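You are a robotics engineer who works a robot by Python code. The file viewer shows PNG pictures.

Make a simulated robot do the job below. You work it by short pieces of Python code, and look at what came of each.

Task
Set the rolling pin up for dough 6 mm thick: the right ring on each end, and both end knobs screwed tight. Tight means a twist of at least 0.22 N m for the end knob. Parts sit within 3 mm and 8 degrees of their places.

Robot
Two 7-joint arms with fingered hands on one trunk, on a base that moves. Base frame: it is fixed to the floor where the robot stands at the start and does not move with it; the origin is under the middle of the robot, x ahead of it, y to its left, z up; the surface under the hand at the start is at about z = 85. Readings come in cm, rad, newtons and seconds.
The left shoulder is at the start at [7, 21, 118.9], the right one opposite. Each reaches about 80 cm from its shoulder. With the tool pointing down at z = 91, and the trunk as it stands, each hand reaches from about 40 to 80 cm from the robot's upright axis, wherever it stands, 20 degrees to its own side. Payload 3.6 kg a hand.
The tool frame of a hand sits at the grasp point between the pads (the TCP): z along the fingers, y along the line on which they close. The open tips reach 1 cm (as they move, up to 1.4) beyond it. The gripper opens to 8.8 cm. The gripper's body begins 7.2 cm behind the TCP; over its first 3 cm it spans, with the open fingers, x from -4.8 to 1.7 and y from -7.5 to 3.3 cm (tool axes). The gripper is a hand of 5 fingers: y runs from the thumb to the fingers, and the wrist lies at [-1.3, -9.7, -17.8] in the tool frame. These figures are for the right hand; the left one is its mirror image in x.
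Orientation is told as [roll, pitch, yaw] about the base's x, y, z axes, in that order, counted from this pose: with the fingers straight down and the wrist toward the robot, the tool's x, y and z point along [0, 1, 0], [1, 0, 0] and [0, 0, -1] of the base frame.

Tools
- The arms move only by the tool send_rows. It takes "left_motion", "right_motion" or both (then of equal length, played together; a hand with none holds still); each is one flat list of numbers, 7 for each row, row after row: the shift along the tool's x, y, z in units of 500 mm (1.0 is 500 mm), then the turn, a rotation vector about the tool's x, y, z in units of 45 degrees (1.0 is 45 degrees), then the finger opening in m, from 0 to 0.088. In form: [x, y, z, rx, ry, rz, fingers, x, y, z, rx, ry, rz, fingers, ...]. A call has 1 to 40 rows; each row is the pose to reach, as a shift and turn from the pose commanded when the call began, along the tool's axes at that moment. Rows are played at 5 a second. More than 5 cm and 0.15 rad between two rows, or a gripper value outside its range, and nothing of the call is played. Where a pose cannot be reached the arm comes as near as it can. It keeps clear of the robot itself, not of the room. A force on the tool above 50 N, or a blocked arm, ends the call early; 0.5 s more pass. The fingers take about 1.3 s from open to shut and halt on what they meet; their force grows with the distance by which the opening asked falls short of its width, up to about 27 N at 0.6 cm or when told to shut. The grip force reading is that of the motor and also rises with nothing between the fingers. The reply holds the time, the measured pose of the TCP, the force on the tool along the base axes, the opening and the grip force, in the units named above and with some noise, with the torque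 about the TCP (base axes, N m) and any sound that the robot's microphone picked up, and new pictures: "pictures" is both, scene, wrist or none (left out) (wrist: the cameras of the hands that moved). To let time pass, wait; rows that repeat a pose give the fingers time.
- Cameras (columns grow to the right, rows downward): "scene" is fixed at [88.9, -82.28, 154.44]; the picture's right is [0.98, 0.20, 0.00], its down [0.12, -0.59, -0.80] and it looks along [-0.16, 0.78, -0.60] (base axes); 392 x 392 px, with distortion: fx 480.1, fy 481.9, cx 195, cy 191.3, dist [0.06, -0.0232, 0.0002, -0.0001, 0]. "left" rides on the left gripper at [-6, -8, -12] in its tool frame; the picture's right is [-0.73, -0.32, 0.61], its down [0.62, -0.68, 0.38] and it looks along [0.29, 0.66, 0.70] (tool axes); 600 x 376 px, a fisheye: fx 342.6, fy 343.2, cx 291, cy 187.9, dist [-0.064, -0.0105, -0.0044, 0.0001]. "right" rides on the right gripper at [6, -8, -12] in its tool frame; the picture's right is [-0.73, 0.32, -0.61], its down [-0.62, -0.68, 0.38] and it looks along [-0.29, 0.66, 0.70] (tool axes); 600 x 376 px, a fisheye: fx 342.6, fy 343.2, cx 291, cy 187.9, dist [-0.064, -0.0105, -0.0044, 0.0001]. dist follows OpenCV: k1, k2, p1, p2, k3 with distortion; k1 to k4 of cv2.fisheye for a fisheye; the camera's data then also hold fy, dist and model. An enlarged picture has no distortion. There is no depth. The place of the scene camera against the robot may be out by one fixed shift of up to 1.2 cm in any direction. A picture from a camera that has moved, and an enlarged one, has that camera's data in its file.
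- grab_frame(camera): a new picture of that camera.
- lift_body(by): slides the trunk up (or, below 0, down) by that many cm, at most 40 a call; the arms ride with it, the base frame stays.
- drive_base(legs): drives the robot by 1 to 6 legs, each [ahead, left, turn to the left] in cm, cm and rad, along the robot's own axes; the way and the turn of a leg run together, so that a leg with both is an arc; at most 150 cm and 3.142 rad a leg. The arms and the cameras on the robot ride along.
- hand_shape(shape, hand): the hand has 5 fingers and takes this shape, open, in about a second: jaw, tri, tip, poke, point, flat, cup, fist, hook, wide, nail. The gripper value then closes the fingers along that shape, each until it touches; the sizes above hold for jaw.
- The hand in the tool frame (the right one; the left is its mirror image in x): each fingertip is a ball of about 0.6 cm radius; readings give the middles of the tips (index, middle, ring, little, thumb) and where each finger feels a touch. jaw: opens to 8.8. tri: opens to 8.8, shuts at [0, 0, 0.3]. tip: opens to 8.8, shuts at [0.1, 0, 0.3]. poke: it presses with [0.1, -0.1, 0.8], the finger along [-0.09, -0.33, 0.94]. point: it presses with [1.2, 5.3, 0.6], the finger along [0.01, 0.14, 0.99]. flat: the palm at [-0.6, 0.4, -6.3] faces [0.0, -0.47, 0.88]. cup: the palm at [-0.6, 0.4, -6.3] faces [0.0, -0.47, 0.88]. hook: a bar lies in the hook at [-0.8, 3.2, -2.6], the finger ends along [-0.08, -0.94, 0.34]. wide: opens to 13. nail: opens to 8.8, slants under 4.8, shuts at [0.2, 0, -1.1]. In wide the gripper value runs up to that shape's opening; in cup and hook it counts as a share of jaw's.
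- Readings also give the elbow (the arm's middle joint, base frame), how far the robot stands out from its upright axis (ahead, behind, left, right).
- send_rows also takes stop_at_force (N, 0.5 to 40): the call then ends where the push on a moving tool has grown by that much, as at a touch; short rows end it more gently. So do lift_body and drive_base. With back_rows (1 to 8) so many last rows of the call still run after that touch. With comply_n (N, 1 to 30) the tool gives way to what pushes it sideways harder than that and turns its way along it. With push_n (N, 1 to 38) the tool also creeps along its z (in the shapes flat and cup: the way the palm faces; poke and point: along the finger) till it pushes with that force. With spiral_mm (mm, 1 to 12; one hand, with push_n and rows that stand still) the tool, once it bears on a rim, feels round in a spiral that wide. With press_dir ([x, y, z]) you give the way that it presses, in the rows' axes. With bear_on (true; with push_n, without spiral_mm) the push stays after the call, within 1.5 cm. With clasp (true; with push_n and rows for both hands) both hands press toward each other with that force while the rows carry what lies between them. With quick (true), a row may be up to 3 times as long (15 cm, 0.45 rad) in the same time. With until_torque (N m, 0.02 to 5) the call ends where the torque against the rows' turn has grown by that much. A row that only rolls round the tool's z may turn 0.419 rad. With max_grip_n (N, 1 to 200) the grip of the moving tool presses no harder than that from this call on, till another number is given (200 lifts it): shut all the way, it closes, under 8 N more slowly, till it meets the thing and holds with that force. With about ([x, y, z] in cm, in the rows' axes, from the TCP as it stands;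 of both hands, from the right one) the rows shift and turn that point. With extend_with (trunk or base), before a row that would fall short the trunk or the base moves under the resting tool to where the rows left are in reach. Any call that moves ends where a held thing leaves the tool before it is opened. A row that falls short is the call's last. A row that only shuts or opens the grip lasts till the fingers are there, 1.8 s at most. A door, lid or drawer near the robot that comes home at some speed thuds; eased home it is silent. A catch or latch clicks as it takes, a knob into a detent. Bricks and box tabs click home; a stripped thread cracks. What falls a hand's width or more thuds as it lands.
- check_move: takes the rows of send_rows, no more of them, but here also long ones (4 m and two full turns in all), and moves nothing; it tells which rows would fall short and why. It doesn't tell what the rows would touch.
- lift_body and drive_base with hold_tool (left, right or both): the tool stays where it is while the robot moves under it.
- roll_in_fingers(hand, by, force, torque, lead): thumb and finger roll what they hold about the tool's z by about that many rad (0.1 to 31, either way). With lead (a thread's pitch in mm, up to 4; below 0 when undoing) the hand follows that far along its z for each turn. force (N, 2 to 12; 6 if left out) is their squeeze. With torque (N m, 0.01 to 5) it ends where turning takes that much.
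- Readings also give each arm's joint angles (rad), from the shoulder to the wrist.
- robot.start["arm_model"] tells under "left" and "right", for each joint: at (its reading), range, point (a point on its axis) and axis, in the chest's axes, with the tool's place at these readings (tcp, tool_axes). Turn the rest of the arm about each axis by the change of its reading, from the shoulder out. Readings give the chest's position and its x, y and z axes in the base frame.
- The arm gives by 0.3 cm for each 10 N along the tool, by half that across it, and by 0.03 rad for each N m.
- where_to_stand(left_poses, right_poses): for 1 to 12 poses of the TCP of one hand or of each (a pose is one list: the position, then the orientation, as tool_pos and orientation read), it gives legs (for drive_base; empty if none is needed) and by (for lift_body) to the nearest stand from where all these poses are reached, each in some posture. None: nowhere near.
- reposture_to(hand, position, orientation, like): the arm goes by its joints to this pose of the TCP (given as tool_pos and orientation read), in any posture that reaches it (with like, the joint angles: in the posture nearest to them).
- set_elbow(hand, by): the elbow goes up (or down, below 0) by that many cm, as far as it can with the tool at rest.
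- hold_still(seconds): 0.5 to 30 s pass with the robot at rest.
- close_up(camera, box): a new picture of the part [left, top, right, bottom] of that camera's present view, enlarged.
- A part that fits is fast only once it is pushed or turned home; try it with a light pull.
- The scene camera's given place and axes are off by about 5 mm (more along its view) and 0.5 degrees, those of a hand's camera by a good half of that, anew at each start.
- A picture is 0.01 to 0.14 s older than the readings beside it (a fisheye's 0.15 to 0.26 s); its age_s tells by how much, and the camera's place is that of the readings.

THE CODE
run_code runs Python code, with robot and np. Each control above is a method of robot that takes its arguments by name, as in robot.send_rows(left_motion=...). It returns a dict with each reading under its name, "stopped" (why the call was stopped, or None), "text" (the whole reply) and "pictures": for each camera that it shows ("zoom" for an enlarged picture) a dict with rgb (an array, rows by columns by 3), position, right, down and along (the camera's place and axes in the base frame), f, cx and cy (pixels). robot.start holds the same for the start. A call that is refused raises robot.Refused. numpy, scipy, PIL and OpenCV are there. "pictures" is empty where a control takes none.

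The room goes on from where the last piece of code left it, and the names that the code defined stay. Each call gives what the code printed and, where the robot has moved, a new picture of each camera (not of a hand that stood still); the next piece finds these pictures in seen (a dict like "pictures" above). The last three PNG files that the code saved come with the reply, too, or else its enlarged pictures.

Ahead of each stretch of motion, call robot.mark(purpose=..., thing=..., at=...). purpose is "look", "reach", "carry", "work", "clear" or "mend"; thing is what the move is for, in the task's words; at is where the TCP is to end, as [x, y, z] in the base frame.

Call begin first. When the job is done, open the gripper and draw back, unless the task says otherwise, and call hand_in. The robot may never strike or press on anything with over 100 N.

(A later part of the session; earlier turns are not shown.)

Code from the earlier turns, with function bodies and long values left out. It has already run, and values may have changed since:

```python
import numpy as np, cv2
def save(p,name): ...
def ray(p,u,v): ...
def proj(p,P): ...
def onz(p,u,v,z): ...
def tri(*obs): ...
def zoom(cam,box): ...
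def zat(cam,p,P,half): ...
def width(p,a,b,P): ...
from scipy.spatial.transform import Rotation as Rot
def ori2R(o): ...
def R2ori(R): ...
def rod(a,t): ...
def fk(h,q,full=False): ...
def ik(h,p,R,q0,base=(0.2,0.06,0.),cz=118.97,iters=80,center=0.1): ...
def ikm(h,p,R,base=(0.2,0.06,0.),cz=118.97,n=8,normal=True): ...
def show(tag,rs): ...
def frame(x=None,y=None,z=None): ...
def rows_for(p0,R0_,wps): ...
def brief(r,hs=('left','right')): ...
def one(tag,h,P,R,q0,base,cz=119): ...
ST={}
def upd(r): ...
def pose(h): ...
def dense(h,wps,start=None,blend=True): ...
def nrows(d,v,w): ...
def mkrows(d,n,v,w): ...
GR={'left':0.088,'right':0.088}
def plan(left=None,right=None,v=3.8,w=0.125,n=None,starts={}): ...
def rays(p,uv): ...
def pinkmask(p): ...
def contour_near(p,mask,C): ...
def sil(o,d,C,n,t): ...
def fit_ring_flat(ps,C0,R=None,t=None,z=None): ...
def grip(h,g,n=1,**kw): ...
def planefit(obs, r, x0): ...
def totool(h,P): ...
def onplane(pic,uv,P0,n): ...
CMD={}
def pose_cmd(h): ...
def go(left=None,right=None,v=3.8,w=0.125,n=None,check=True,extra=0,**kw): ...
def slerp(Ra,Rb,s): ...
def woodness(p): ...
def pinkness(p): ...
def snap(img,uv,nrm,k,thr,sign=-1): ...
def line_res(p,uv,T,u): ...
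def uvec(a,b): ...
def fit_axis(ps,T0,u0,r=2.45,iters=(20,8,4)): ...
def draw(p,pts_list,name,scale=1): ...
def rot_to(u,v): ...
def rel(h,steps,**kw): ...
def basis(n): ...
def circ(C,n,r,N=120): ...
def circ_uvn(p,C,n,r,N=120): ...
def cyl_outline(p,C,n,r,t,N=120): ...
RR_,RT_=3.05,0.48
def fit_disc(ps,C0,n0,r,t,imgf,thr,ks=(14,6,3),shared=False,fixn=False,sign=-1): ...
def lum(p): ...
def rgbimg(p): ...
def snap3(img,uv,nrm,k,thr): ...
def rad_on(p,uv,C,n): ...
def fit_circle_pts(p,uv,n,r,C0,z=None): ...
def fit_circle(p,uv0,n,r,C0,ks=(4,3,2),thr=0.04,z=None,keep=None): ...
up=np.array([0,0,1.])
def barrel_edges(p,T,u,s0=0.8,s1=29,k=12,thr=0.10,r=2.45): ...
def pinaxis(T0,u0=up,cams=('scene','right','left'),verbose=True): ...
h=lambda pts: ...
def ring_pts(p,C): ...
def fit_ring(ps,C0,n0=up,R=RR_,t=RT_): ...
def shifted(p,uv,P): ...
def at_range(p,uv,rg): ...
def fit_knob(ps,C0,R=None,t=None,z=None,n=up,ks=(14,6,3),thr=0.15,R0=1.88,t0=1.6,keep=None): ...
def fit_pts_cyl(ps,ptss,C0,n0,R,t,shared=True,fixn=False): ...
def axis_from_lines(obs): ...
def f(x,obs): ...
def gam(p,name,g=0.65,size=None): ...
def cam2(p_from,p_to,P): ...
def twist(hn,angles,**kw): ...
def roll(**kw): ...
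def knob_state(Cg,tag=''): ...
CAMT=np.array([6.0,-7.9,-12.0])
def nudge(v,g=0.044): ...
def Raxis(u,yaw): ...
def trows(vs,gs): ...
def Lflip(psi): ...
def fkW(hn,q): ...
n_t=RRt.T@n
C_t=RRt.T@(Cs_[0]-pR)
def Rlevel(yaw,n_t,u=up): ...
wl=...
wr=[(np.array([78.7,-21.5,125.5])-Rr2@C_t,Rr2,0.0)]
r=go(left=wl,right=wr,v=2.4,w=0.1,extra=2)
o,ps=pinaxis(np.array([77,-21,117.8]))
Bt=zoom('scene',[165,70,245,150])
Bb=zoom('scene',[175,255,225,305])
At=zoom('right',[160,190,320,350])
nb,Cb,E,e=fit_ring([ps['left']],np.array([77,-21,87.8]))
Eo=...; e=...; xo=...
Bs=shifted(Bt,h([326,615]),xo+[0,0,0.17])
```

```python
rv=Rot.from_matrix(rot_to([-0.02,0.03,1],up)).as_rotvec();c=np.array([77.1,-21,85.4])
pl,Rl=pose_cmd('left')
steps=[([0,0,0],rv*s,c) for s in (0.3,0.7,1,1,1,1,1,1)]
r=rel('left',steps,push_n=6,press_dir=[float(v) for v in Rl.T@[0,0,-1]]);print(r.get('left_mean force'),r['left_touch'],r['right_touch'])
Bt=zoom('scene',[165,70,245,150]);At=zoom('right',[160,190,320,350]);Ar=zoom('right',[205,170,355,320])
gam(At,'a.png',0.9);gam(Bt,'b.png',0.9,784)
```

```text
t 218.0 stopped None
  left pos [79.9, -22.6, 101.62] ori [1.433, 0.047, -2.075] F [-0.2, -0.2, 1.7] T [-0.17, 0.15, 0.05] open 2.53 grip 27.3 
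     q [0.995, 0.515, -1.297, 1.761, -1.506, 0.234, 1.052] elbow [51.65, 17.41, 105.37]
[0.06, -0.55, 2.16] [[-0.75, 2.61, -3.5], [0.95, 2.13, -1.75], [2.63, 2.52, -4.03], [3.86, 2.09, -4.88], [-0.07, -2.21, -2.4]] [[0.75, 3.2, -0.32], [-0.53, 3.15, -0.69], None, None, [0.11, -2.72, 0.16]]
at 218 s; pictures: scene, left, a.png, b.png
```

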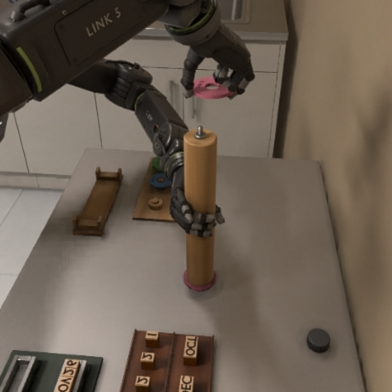

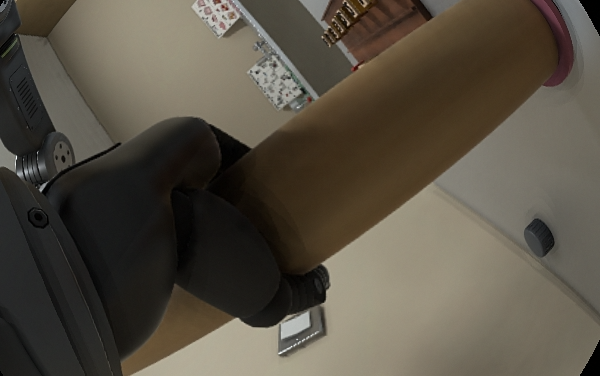

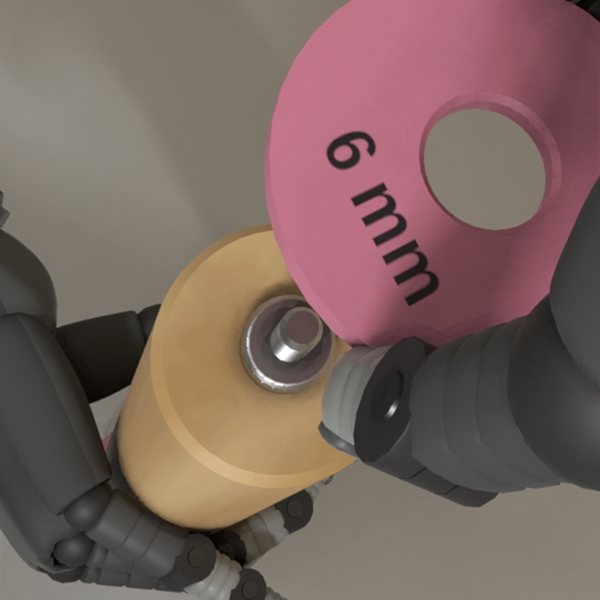

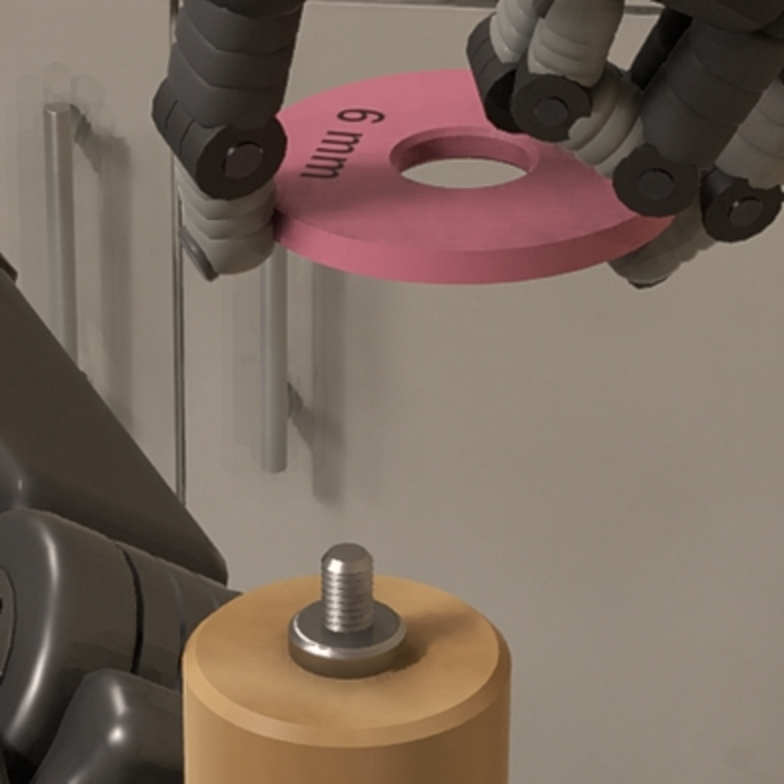

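```python
pR,RRt=pose('right')
nr,Cs_,E,e=fit_ring([Ar,Bt],pR+RRt@C_t,up);print('ring',np.round(nr,3).tolist(),Cs_,e)
Cr=cam2(Ar,At,Cs_[0])
xo,Eo,e=fit_circle(At,[(265,225),(215,243),(170,288),(150,350),(160,415),(200,465),(260,487),(320,478),(355,460)],up,2.45,[77.2,-21.2,117.2],ks=(3,2));print('outer',xo,e)
Cp=xo+[0,0,0.17]
Bs=shifted(Bt,proj(Bt,Cs_[1])[0],Cr)
tip,e=tri((At,302,329),(Bs,*h([346,554])));print('tip',tip,e,'face from fit',Cp,'hub top',tri((At,288,343),(Bs,*h([347,629]))))
print('ring',Cr,'delta',Cp-Cr,tip-Cr)
draw(At,[Eo,proj(At,circ(Cr,nr,RR_,60)),proj(At,circ(Cr,nr,1.05,30))],'a.png');draw(Bs,[proj(Bs,circ(Cr,nr,RR_,60)),proj(Bs,circ(Cr,nr,1.05,30)),proj(Bs,circ(xo,up,2.45,60))],'b.png',2)
```

```text
ring [-0.026, 0.004, 1.0] [[ 78.78 -21.29 125.43]
 [ 78.85 -22.08 126.22]] 0.00695237054247233
outer [ 77.16 -21.29 117.31] 0.0023430746491843735
tip [ 77.18 -21.32 118.86] [0.03, 0.03] face from fit [ 77.16 -21.29 117.48] hub top (array([ 77.19, -21.28, 117.54]), [0.02, 0.02])
ring [ 78.78 -21.29 125.43] delta [-1.62  0.   -7.95] [-1.6  -0.03 -6.57]
at 218 s; pictures: a.png, b.png
```

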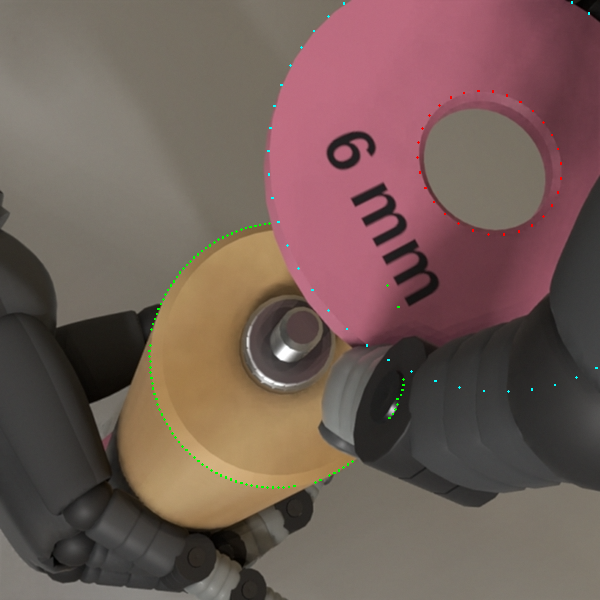

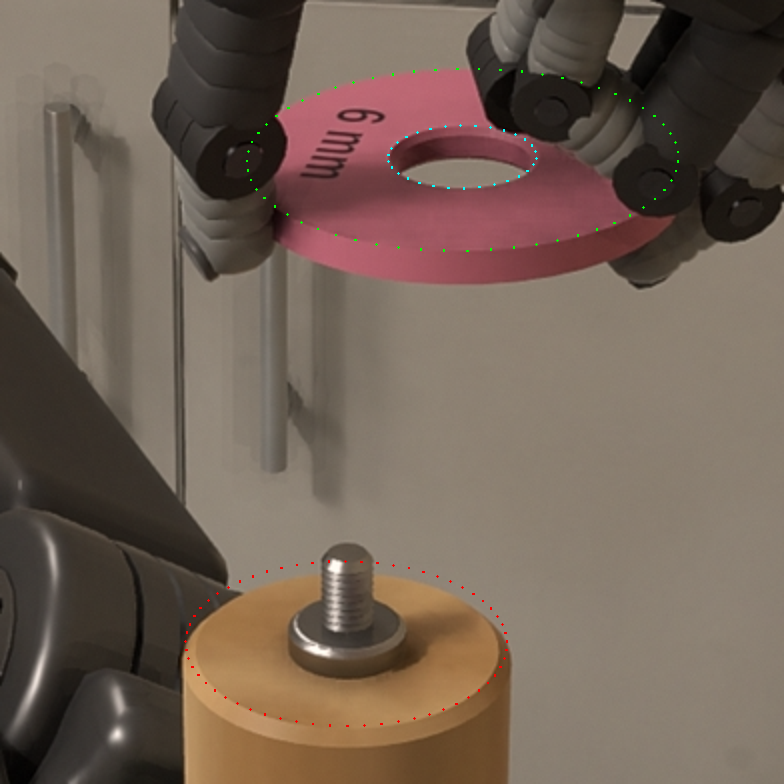

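```python
u=up
rv=Rot.from_matrix(rot_to(nr,u)).as_rotvec()
d=np.array([-1.6,-0.02,-6.9])
robot.mark(purpose='carry',thing='6 mm ring',at=[76.8,-21.6,117.1])
steps=[(np.r_[d[:2]*sx,d[2]*sz],rv*sx,Cr) for sx,sz in((.15,.06),(.45,.2),(.75,.4),(.95,.6),(1,.77),(1,.9),(1,.97),(1,1),(1,1))]
r=rel('right',steps);print(r['right_touch'])
A13=zoom('right',[240,198,330,288]);Ar=zoom('right',[205,170,355,320]);B13=zoom('scene',[170,100,230,160])
gam(A13,'a.png',0.9);gam(B13,'b.png',0.9,784)
```

```text
t 220.2 stopped None
  right pos [76.69, -21.85, 118.63] ori [0.308, 0.1, 0.567] F [0.3, 0.8, 12.4] T [0.15, -0.33, 0.02] open 4.9 grip 7.6 
     q [2.114, 0.784, -1.773, 1.789, 1.899, -1.065, 0.695] elbow [58.47, -56.51, 131.75]
[[0.82, 3.23, -0.34], [-0.95, 2.61, 0.7], None, None, [-0.02, -2.75, 0.3]]
at 220 s; pictures: scene, right, a.png, b.png
```

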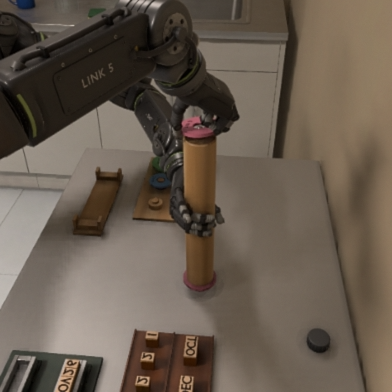

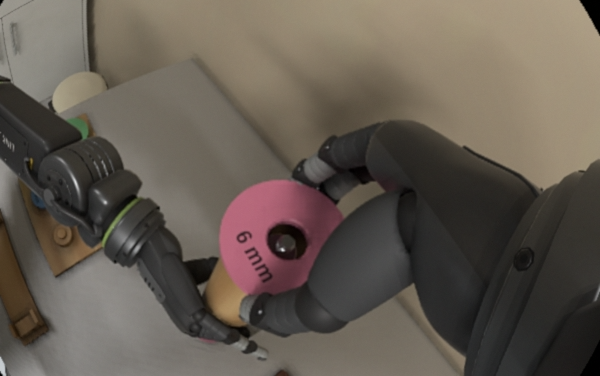

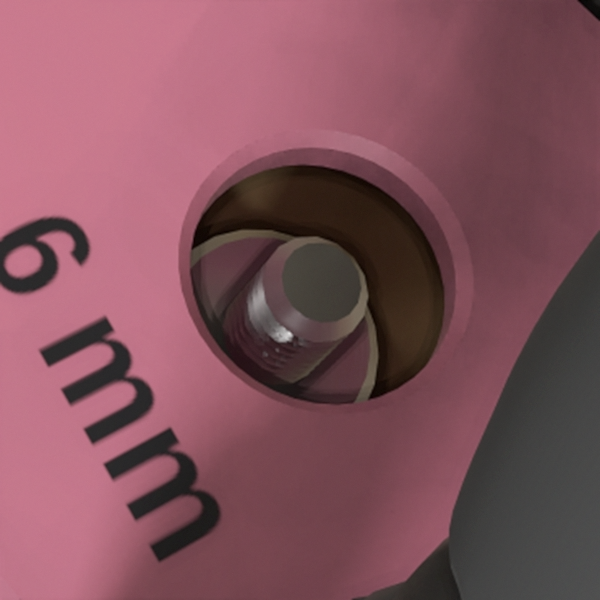

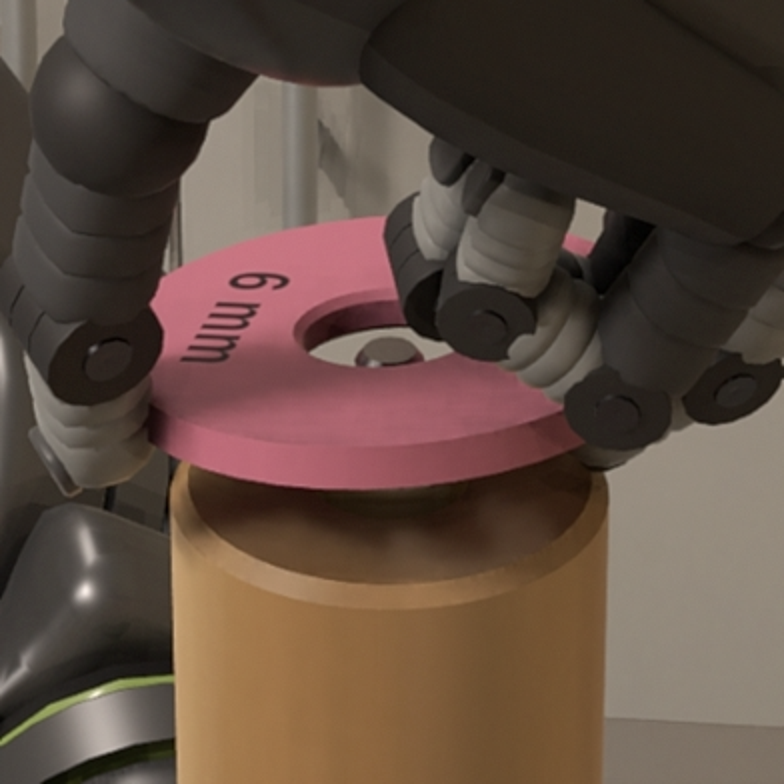

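```python
pR,RRt=pose('right')
nr,Cs_,E,e=fit_ring([Ar,B13],pR+RRt@C_t,up);print('ring',np.round(nr,3).tolist(),Cs_,e)
Cn=cam2(Ar,A13,Cs_[0]);print(proj(A13,Cn))
Bs=shifted(B13,h([393,326]),Cn)
P,e=tri((A13,322,279),(Bs,*h([390,349])));print('tip rel ring',P-Cn,e)
ft=np.array(ST['right_fingertips']);pt=np.array(A13['position'])-RRt@CAMT
for i in(0,1,4):
    w=pt+RRt@ft[i]-P;print(i,'tip rel stud tip',w,'radial',np.hypot(*w[:2]))
w=pt+RRt@np.array(ST['right_touch'][1])-P;print('touch',w,np.hypot(*w[:2]))
print(ST['left_contact_force'])
```

```text
ring [-0.08, 0.058, 0.995] [[ 77.01 -21.54 119.17]
 [ 77.06 -21.88 119.86]] 0.005714796164009384
[[326.04 265.81]]
tip rel ring [ 0.01 -0.05 -0.25] [0.04, 0.04]
0 tip rel stud tip [ 2.06  2.36 -0.78] radial 3.1349682015669855
1 tip rel stud tip [ 2.21  0.74 -0.96] radial 2.3350458184997134
4 tip rel stud tip [-2.89 -1.93 -0.31] radial 3.4692458296411752
touch [ 2.16  0.49 -1.6 ] 2.2195414806277154
[0.0, -1.5, 0.7]
at 220 s; pictures: none, as the robot has not moved
```

```python
robot.mark(purpose='mend',thing='6 mm ring',at=[76.8,-21.6,118.5])
r=rel('right',[([0,0,z],[0,0,0],None) for z in(0.2,0.4,0.4,0.4)]);print(r.get('right_mean force'),r['right_touch'])
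A13=zoom('right',[240,198,330,288]);Ar=zoom('right',[205,170,355,320]);B13=zoom('scene',[170,100,230,160])
gam(A13,'a.png',0.9);gam(B13,'b.png',0.9,784)
pR,RRt=pose('right');nr,Cs_,E,e=fit_ring([Ar,B13],pR+RRt@C_t,up);print('ring',np.round(nr,3).tolist(),Cs_,e)
```

```text
t 221.1 stopped None
  right pos [76.57, -21.8, 118.58] ori [0.309, 0.108, 0.566] F [-0.1, 1.5, 7.3] T [0.08, -0.2, 0.04] open 4.9 grip 7.9 
     q [2.117, 0.784, -1.768, 1.787, 1.904, -1.075, 0.695] elbow [58.47, -56.51, 131.75]
[0.81, 0.82, 7.0] [[0.81, 3.2, -0.35], [-0.97, 2.76, 0.8], None, None, [0.04, -2.73, 0.26]]
ring [-0.047, 0.03, 0.998] [[ 77.05 -21.48 119.24]
 [ 77.2  -22.67 120.42]] 0.0053077588287089306
at 221 s; pictures: scene, a.png, b.png
```

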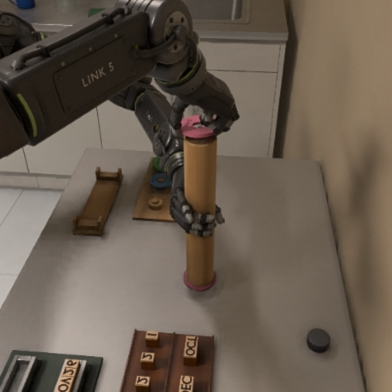

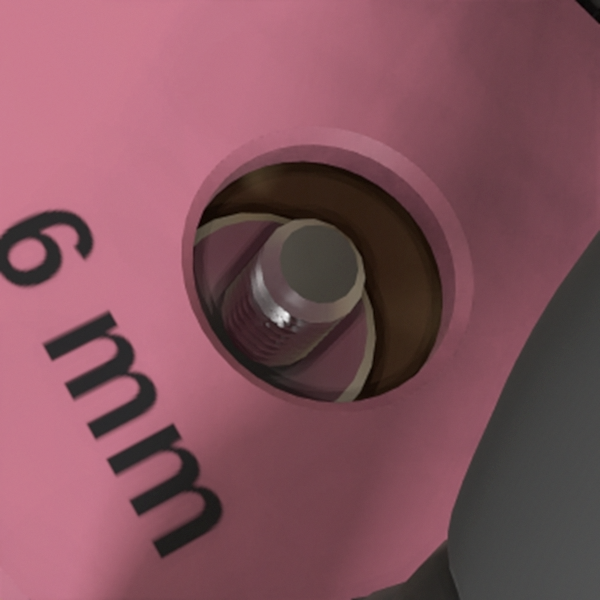

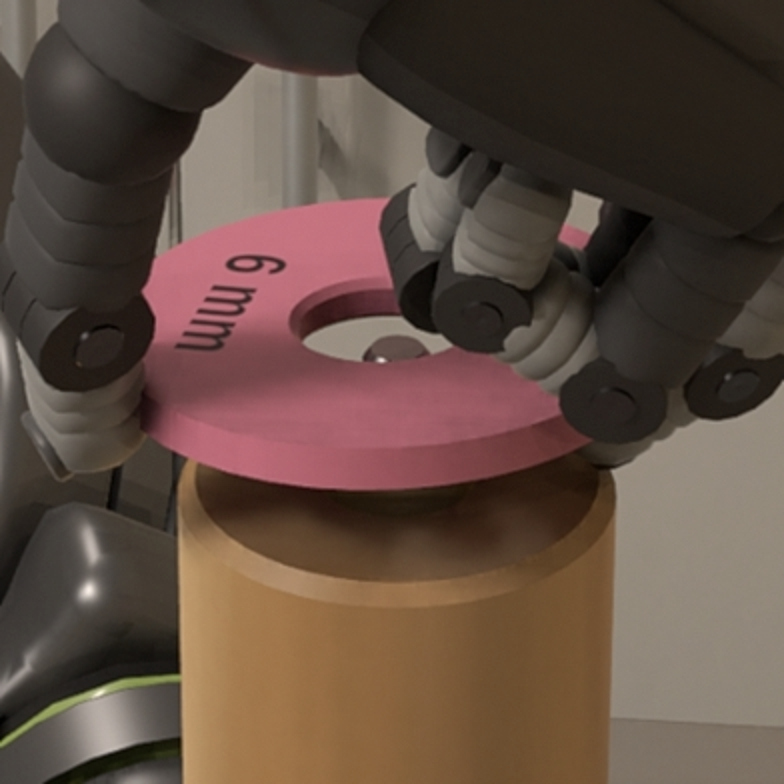

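```python
pc,Rc=pose_cmd('right');piv=pc+Rc@C_t
rv=Rot.from_matrix(rot_to(-Rc[:,2],up)).as_rotvec();print(rv,piv)
sh=np.array([0.2,0.05,0])
steps=[([0,0,0.3],rv*0,piv),([0,0,0.5],rv*0.1,piv)]+[(sh*s+[0,0,0.5-0.35*s],rv*s,piv) for s in(0.3,0.55,0.8,0.95,1,1,1)]
r=rel('right',steps);print(r.get('right_mean force'),r['right_touch'],r['right_fingertips'])
A13=zoom('right',[240,198,330,288]);Ar=zoom('right',[205,170,355,320]);B13=zoom('scene',[170,100,230,160])
gam(A13,'a.png',0.9);gam(B13,'b.png',0.9,784)
pR,RRt=pose('right');nr,Cs_,E,e=fit_ring([Ar,B13],pR+RRt@C_t,RRt@n_t);print('ring',np.round(nr,3).tolist(),Cs_,e)
```

```text
[-0.2  -0.26  0.  ] [ 77.1  -21.52 119.  ]
t 223.1 stopped None
  right pos [76.94, -21.63, 118.56] ori [0.006, 0.002, 0.547] F [0.1, 0.0, -1.3] T [-0.01, -0.01, 0.02] open 4.9 grip 8.3 
     q [2.236, 0.712, -1.857, 1.913, 1.63, -1.098, 0.831] elbow [57.93, -54.92, 134.83]
[-0.4, -0.35, -0.14] [[0.79, 3.2, -0.3], None, None, None, [0.04, -2.7, 0.19]] [[0.88, 3.44, 0.33], [-0.78, 3.06, 0.25], [-2.06, -0.39, -5.55], [-3.1, -0.55, -5.92], [0.15, -3.1, 0.25]]
ring [-0.247, 0.175, 0.953] [[ 77.19 -21.28 119.03]
 [ 77.35 -22.29 120.15]] 0.00687114965014235
at 223 s; pictures: scene, right, a.png, b.png
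```

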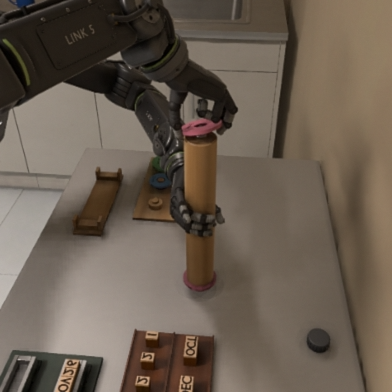

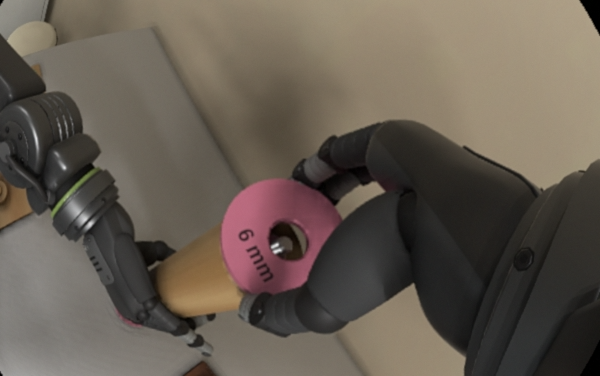

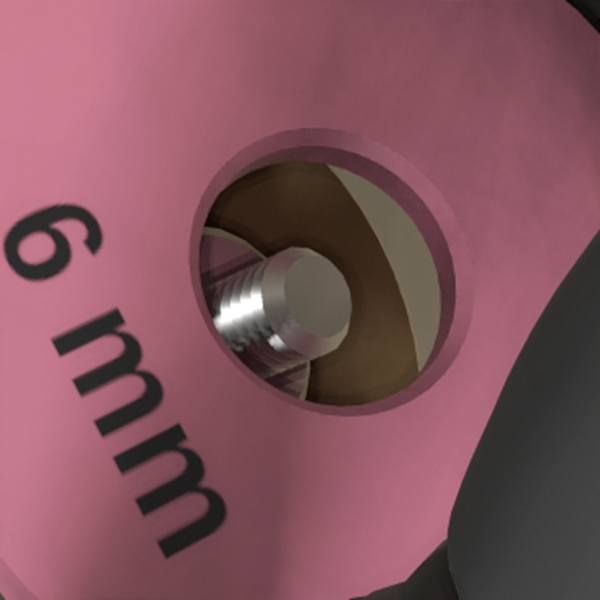

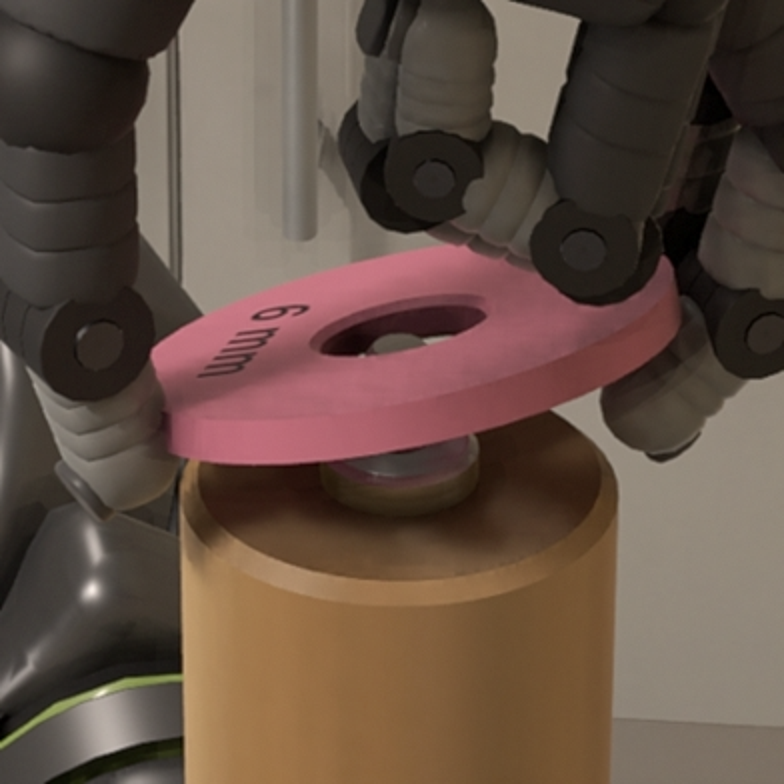

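```python
Cn=cam2(Ar,A13,Cs_[0]);print(proj(A13,Cn))
Cn=at_range(A13,(331,270),np.linalg.norm(Cn-np.array(A13['position'])))
Bs=shifted(B13,h([398,326]),Cn)
P,e=tri((A13,318,296),(Bs,*h([400,348])));print('tip rel ring top centre',P-Cn,e,'rel ring mid',P-(Cn-0.24*nr))
ft=np.array(ST['right_fingertips']);pt=np.array(A13['position'])-RRt@CAMT
for i in(0,1,4):
    w=pt+RRt@ft[i]-P;print(i,'tip rel stud tip',w,'radial',np.hypot(*w[:2]))
```

```text
[[333.69 266.78]]
tip rel ring top centre [ 0.03 -0.11 -0.24] [0.03, 0.03] rel ring mid [-0.03 -0.07 -0.01]
0 tip rel stud tip [ 2.26  2.24 -0.73] radial 3.181670947301708
1 tip rel stud tip [ 2.8   0.63 -0.66] radial 2.8667862777531226
4 tip rel stud tip [-2.95 -1.78 -0.64] radial 3.4452450163196455
at 223 s; pictures: none, as the robot has not moved
```

```python
robot.mark(purpose='carry',thing='6 mm ring',at=[77.05,-21.7,117.4])
steps=[([0.12,-0.04,-0.1],[0,0,0],None)]+[([0.12,-0.04,-0.1-0.11*i],[0,0,0],None) for i in range(1,13)]
r=rel('right',steps,stop_at_force=3.0);print(r['right_touch'],r['right_fingertips'])
A13=zoom('right',[240,198,330,288]);B13=zoom('scene',[170,104,230,164])
gam(A13,'a.png',0.9);gam(B13,'b.png',0.9,784)
```

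```text
t 226.2 stopped stopped in row 13 (right hand): the force on the tool changed by as much as was asked; the commanded pose now lies on the row's line, as far along as the tool got
  right pos [77.17, -21.86, 117.48] ori [0.006, 0.004, 0.547] F [1.0, 0.7, 1.4] T [0.0, -0.03, 0.02] open 4.65 grip 8.5 
     q [2.215, 0.721, -1.862, 1.923, 1.606, -1.084, 0.84] elbow [58.28, -54.83, 134.48]
[[0.8, 3.29, -0.88], [-0.61, 2.47, 0.35], None, None, [0.11, -2.57, 0.04]] [[0.65, 3.2, 0.28], [-0.7, 2.78, 0.19], [-2.06, -0.39, -5.55], [-3.1, -0.55, -5.92], [-0.01, -3.01, 0.22]]
at 226 s; pictures: scene, right, a.png, b.png
```

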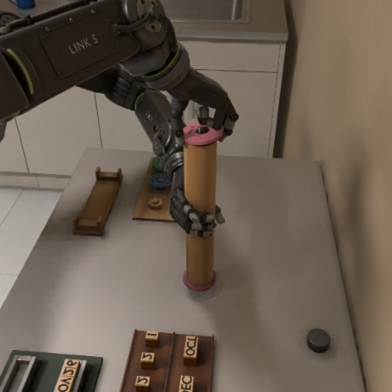

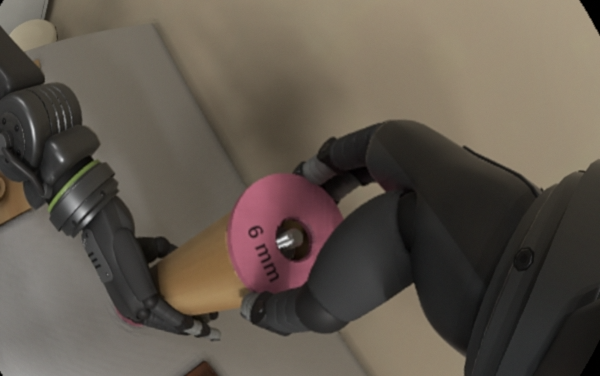

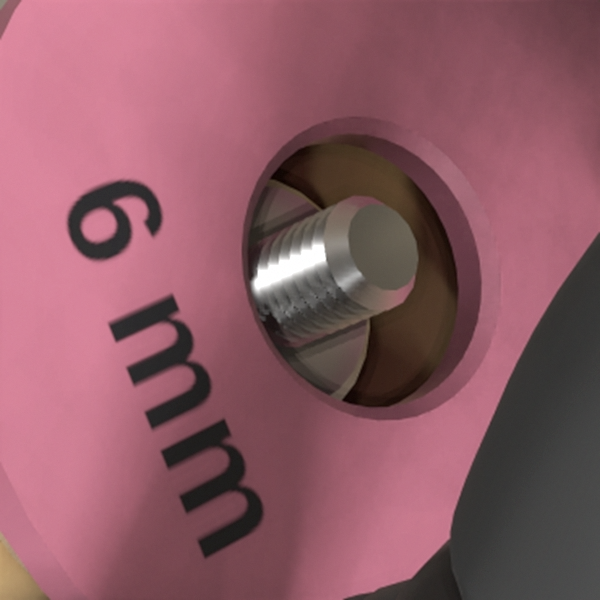

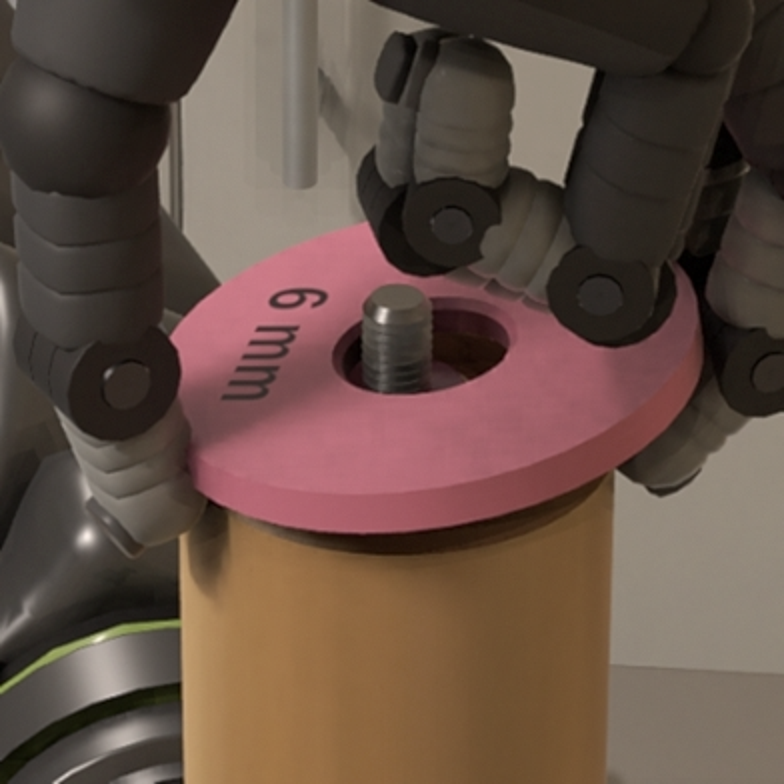

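```python
r=upd(robot.send_rows(right_motion=trows([[0,-0.12,0],[0,-0.2,0],[0,-0.2,0],[0,-0.2,0],[0,-0.2,0],[0,-0.2,0]],[0.055,0.06,0.066,0.072,0.078,0.078])));GR['right']=0.078;CMD['right']=None;brief(r,['right']);print(r.get('right_touch'),r['right_fingertips'])
A13=zoom('right',[240,198,330,288]);B13=zoom('scene',[170,104,230,164])
gam(A13,'a.png',0.9);gam(B13,'b.png',0.9,784)
```

```text
t 228.8 stopped None
  right pos [77.0, -21.91, 117.32] ori [0.006, 0.002, 0.547] F [-0.3, 0.1, 0.1] T [-0.01, 0.01, -0.02] open 7.62 grip 0.1 
     q [2.217, 0.723, -1.862, 1.934, 1.6, -1.086, 0.848] elbow [57.91, -54.87, 134.51]
None [[0.7, 4.47, 0.31], [-0.71, 4.41, 0.31], [-2.12, -0.57, -4.61], [-3.01, -0.75, -5.23], [0.06, -4.64, 0.25]]
at 229 s; pictures: scene, right, a.png, b.png
```

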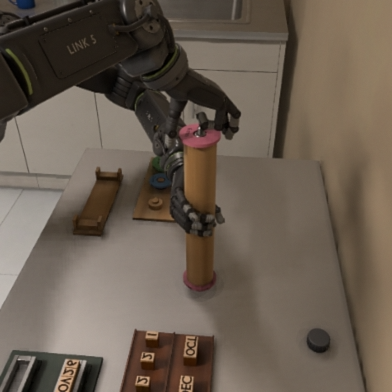

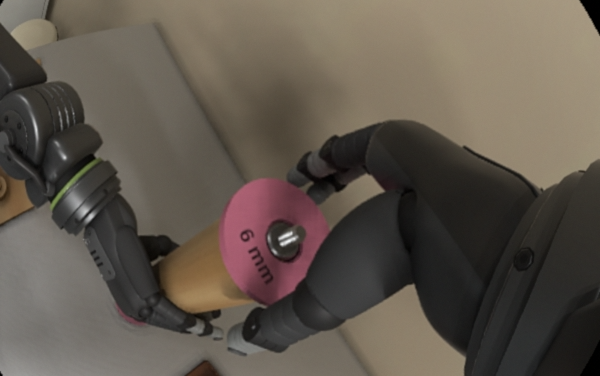

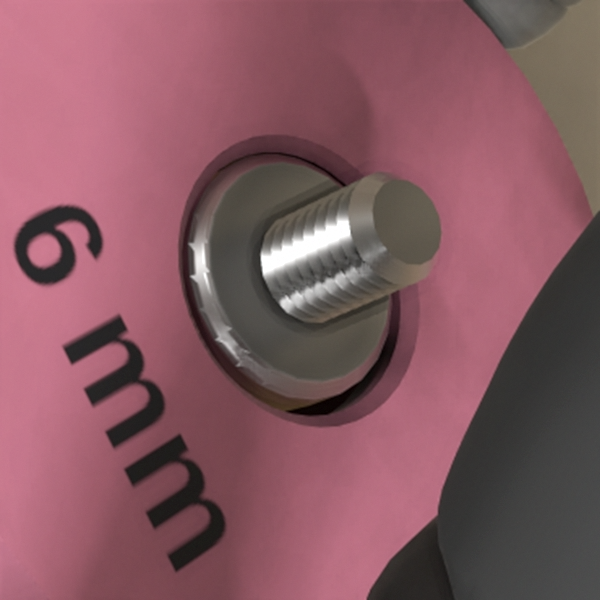

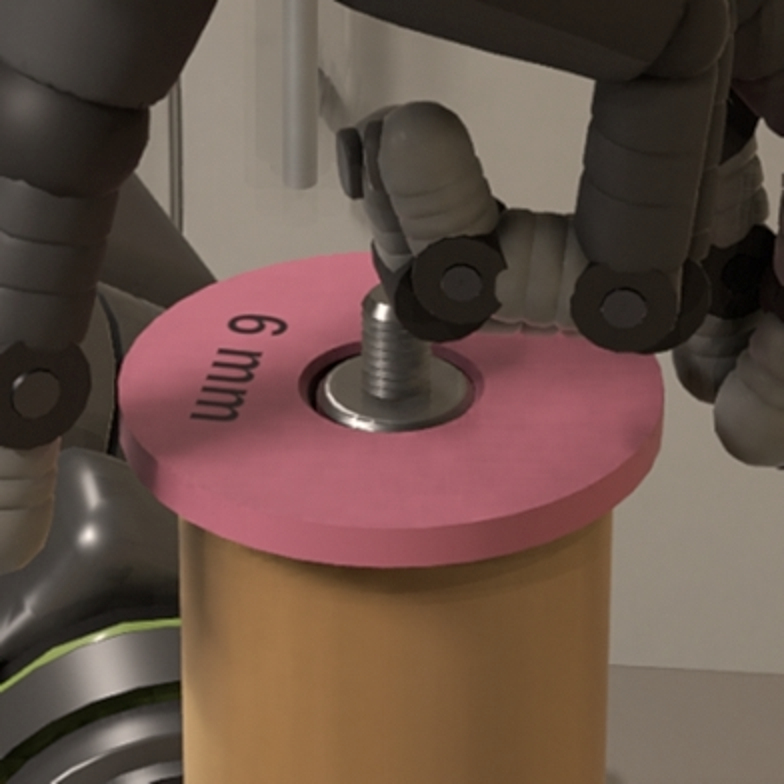

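```python
p,Rr=pose('right');Rk=ori2R([0,0,0.42])
robot.mark(purpose='reach',thing='end knob',at=[99.1,-29.3,86.25])
r=go(right=[(p+[0,0,5],Rr,0.078),([88,-27,121.5],Rk,0.07),([96,-29.8,112],Rk,0.06),([96.5,-29.6,92.5],Rk,0.06)],extra=1)
r=upd(robot.hand_shape(shape='tip',hand='right'));GR['right']=0.088;print(r['right_fingertips'],r['right_tool_pos'],r['left_contact_force'])
fr=robot.grab_frame(camera='right')['pictures']['right']
A14=zat('right',fr,[99.1,-29.3,86],48);W14=zoom('right',[150,0,450,300])
```

```text
t 232.6 stopped None
  right pos [96.76, -29.47, 92.69] ori [-0.002, 0.001, 0.422] F [0.0, -1.4, -0.2] T [0.0, 0.02, -0.03] open 6.18 grip 0.1 
     q [1.571, 0.55, -1.939, 1.114, 1.477, -0.625, 0.415] elbow [64.43, -49.61, 119.87]
[[0.04, 4.88, 0.27], [-0.67, -0.33, -3.68], [-2.12, -0.62, -4.71], [-3.01, -0.75, -5.23], [0.03, -4.95, 0.13]] [96.76, -29.48, 92.7] [-0.8, -0.7, -2.8]
at 234 s; pictures: scene, right, 290_zoom.png, 291_zoom.png
```

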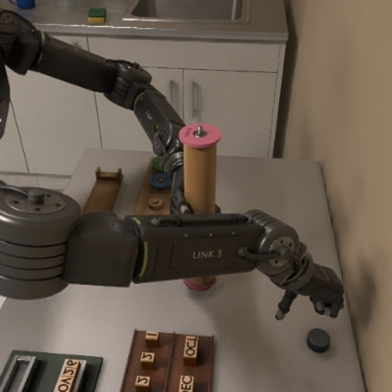

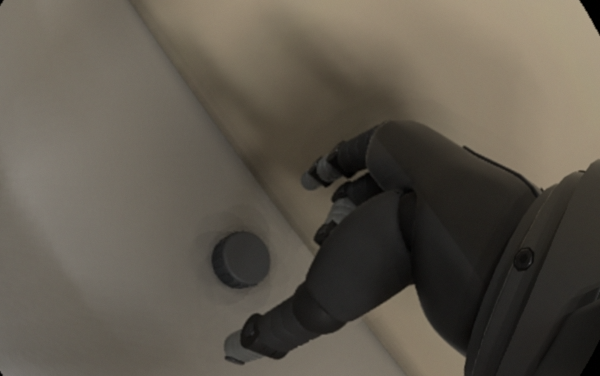

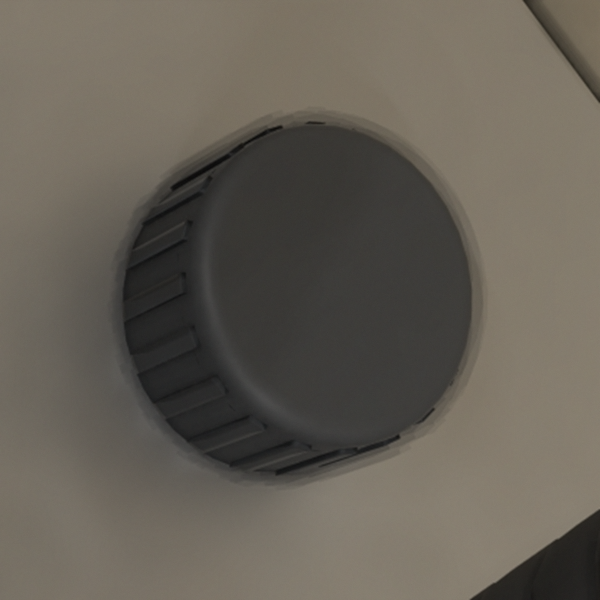

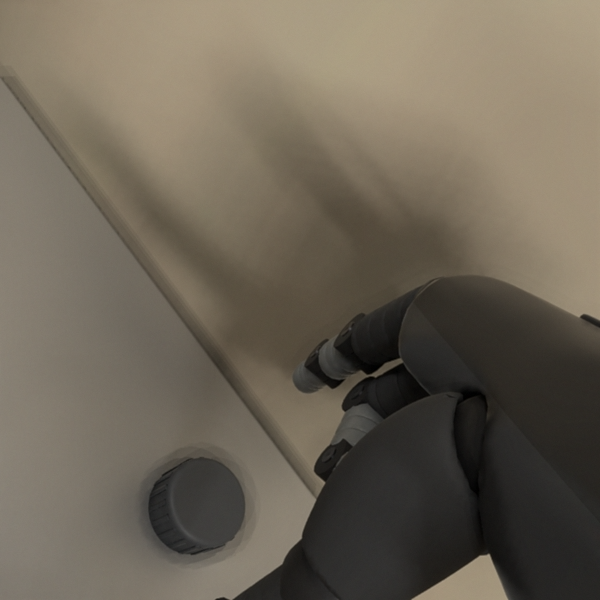

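```python
c0=onz(A14,332,287,86.7);print(c0)
g,E_,e=fit_knob([A14],c0,z=86.7,R0=1.77,t0=1.57,ks=(12,6,3));print(g,e)
draw(A14,[E_[0],proj(A14,circ(g[0],up,g[1],60)),proj(A14,circ(g[0]-[0,0,g[2]],up,g[1],60))],'a.png')
print('table back edge',[onz(W14,*uv,85) for uv in[(100,208),(220,371),(315,497)]])
K2=g[0]
```

```text
[ 98.77 -29.39  86.7 ]
(array([ 98.86, -29.34,  86.7 ]), np.float64(1.7753290449003518), np.float64(1.4912134499317078)) 0.004643303678058985
table back edge [array([103.53, -15.31,  85.  ]), array([104.51, -24.85,  85.  ]), array([105.43, -32.64,  85.  ])]
at 234 s; pictures: a.png
```

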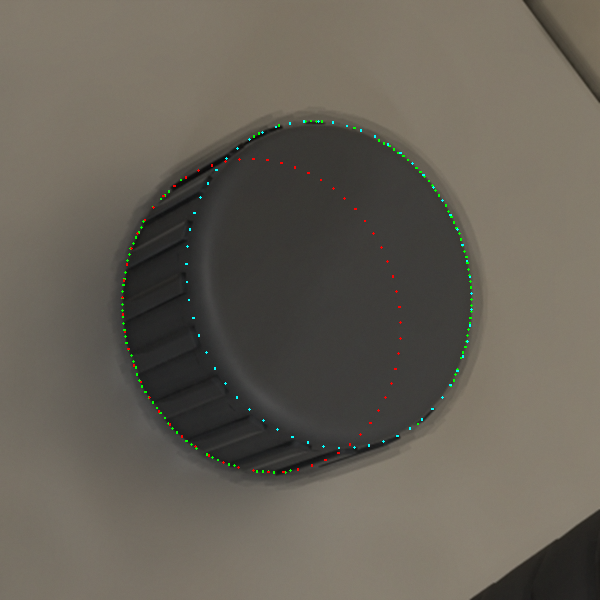

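```python
CMD['right']=None
r=go(right=[([98.84,-29.34,89.6],Rk,0.052),([98.84,-29.34,86.22],Rk,0.052)],v=1.2,extra=1)
print(r['right_fingertips'])
A15=zoom('right',[225,195,345,315])
g,E_,e=fit_knob([A15],K2,z=86.7,R=1.775,t=1.5,ks=(25,10,4),keep=lambda uv:(uv[:,1]<400)&(uv[:,0]<440));pR,RRt=pose('right');print('knob in tool',RRt.T@(g[0]-(np.array(A15['position'])-RRt@CAMT)),e)
```

```text
t 238.6 stopped None
  right pos [98.81, -29.6, 86.26] ori [0.0, 0.001, 0.422] F [0.6, 1.5, -1.0] T [0.0, 0.0, 0.0] open 5.28 grip 0.1 
     q [1.381, 0.414, -1.845, 0.791, 1.583, -0.557, 0.168] elbow [64.91, -45.5, 114.59]
[[0.02, 3.2, 0.29], [-0.63, -0.23, -3.85], [-2.12, -0.64, -4.53], [-3.06, -0.73, -5.17], [-0.01, -3.3, 0.3]]
knob in tool [-0.1   0.16 -0.49] 0.009720121205772703
at 239 s; pictures: scene, right, 295_zoom.png
```

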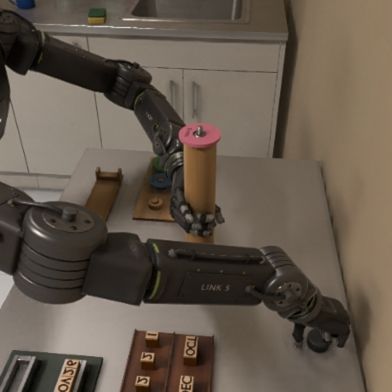

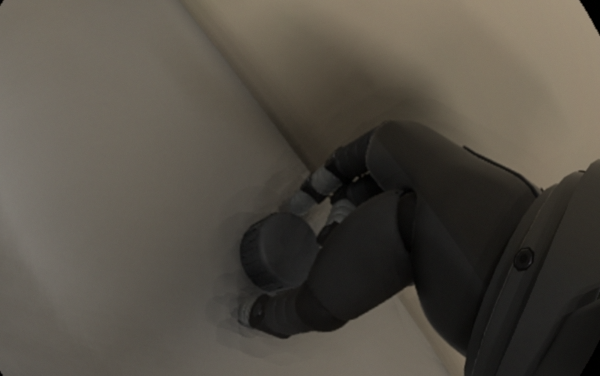

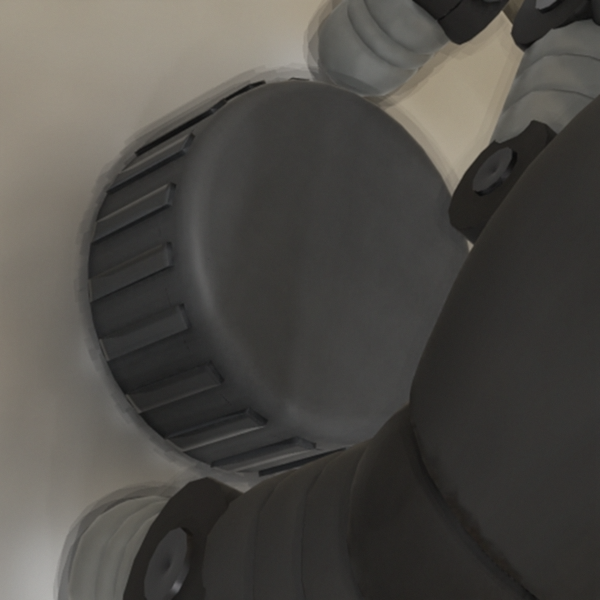

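```python
r=grip('right',0.0,max_grip_n=10)
assert sum(t is not None for t in r['right_touch'])==2
robot.mark(purpose='carry',thing='end knob',at=[77.2,-21.3,119.6])
p,Rr=pose_cmd('right');Rs=ori2R([0,0,1.2])
r=go(right=[(p+[-0.3,0,5],Rk,0.0),([95.5,-29.8,112],ori2R([0,0,0.55]),0.0),([88,-27,123.3],ori2R([0,0,0.9]),0.0),([77.2,-21.3,123.3],Rs,0.0)],v=3.3,extra=2)
print(r['right_touch'],r['left_contact_force'],r.get('left_mean force'),r['left_tool_pos'])
A16=zoom('right',[185,190,335,340]);B16=zoom('scene',[165,82,235,152])
gam(A16,'a.png',0.7);gam(B16,'b.png',0.7,784)
```

```text
t 240.5 stopped None
  right pos [98.81, -29.61, 86.26] ori [0.0, 0.001, 0.422] F [0.3, 0.2, -0.3] T [0.01, 0.0, 0.0] open 2.83 grip 10.1 
     q [1.381, 0.414, -1.843, 0.791, 1.583, -0.557, 0.168] elbow [64.91, -45.5, 114.59]
   tips [[-0.01, 1.9, 0.32], [-0.7, -0.35, -4.52], [-2.08, -0.61, -5.03], [-2.99, -0.75, -5.46], [-0.05, -2.4, 0.28]]
   left_touch: [[-0.75, 2.57, -3.31], [0.86, 2.1, -1.66], [2.54, 2.51, -4.14], -, [0.01, -2.24, -2.52]]
   right_touch: [[0.04, 1.62, 0.26], -, -, -, [-0.03, -2.04, 0.29]]
t 245.3 stopped None
  right pos [76.77, -21.11, 123.32] ori [-0.006, -0.003, 1.199] F [0.2, 0.5, -0.8] T [0.03, -0.02, 0.02] open 2.82 grip 9.8 
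     q [2.032, 0.717, -1.548, 1.663, 1.984, -1.208, -0.059] elbow [59.92, -54.47, 131.98]
[[-0.04, 1.67, 0.28], None, None, None, [-0.05, -1.91, 0.19]] [-0.7, 0.5, -1.3] [-0.01, 0.27, -1.55] [79.89, -22.56, 101.64]
at 245 s; pictures: scene, right, a.png, b.png
```

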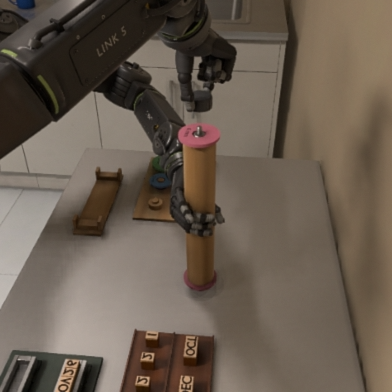

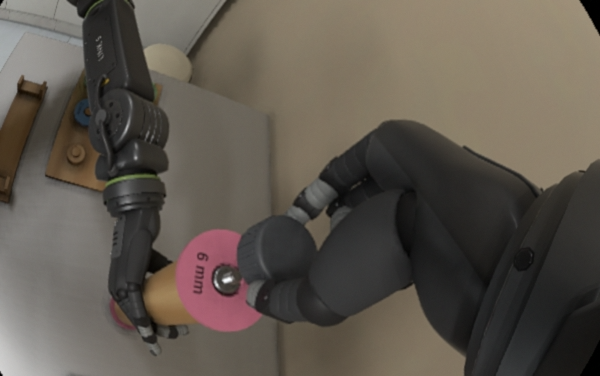

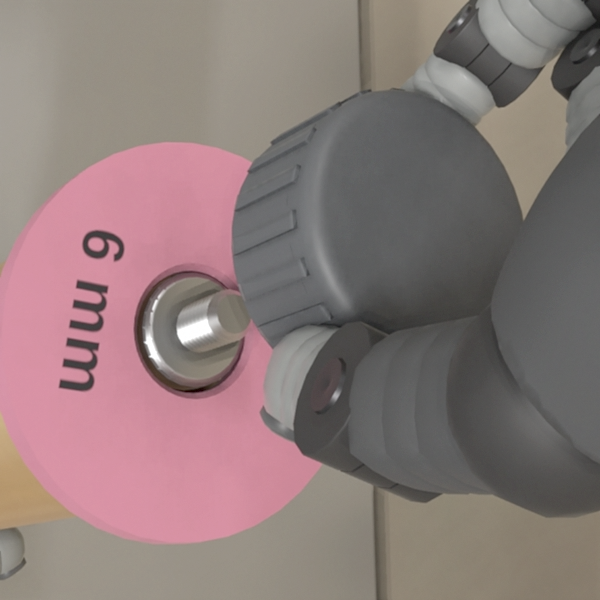

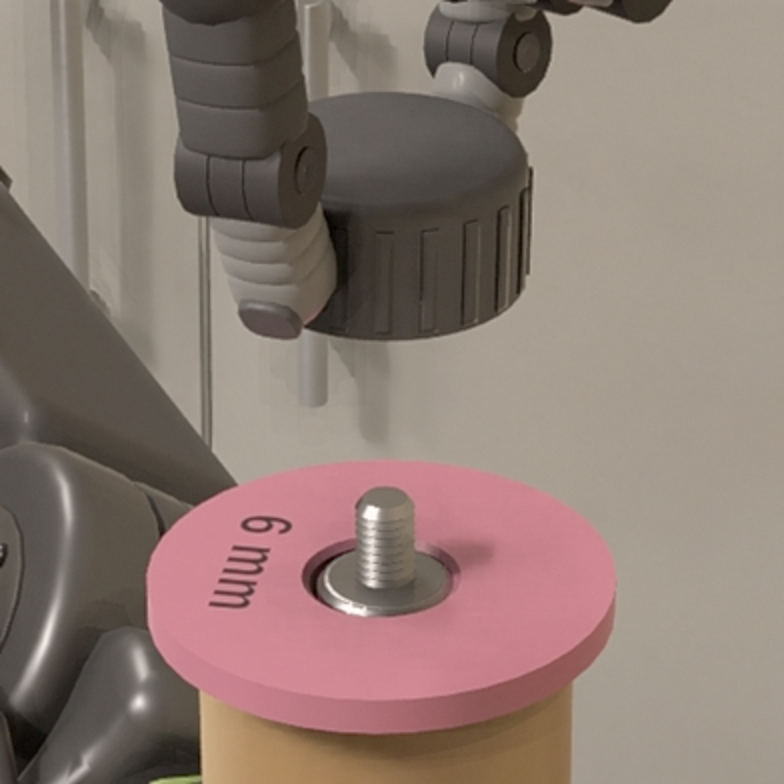

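```python
robot.mark(purpose='work',thing='rolling pin',at=[79.9,-22.6,101.5])
r=rel('left',[([0,0,-z],[0,0,0],None) for z in(0.1,0.2,0.2,0.2)]);print(r.get('left_mean force'))
A16=zoom('right',[185,190,335,340]);B16=zoom('scene',[165,82,235,152]);A17=zoom('right',[215,202,325,312])
gam(A17,'a.png',0.7);gam(B16,'b.png',0.6,784)
pR,RRt=pose('right')
n,Cs_,E,e=fit_ring([A16,B16],np.array([77.2,-21.3,117.65]),up);print('ring',np.round(n,3).tolist(),Cs_,e)
```

```text
t 246.2 stopped None
  left pos [79.86, -22.58, 101.6] ori [1.435, 0.052, -2.073] F [0.2, -0.5, 4.3] T [0.06, 0.04, -0.05] open 2.52 grip 26.9 
     q [0.972, 0.51, -1.285, 1.752, -1.489, 0.241, 1.011] elbow [51.28, 17.46, 105.51]
[0.33, 0.04, 3.11]
ring [-0.013, -0.012, 1.0] [[ 76.88 -21.59 117.84]
 [ 77.19 -23.07 119.12]] 0.006114557047240954
at 246 s; pictures: scene, a.png, b.png
```

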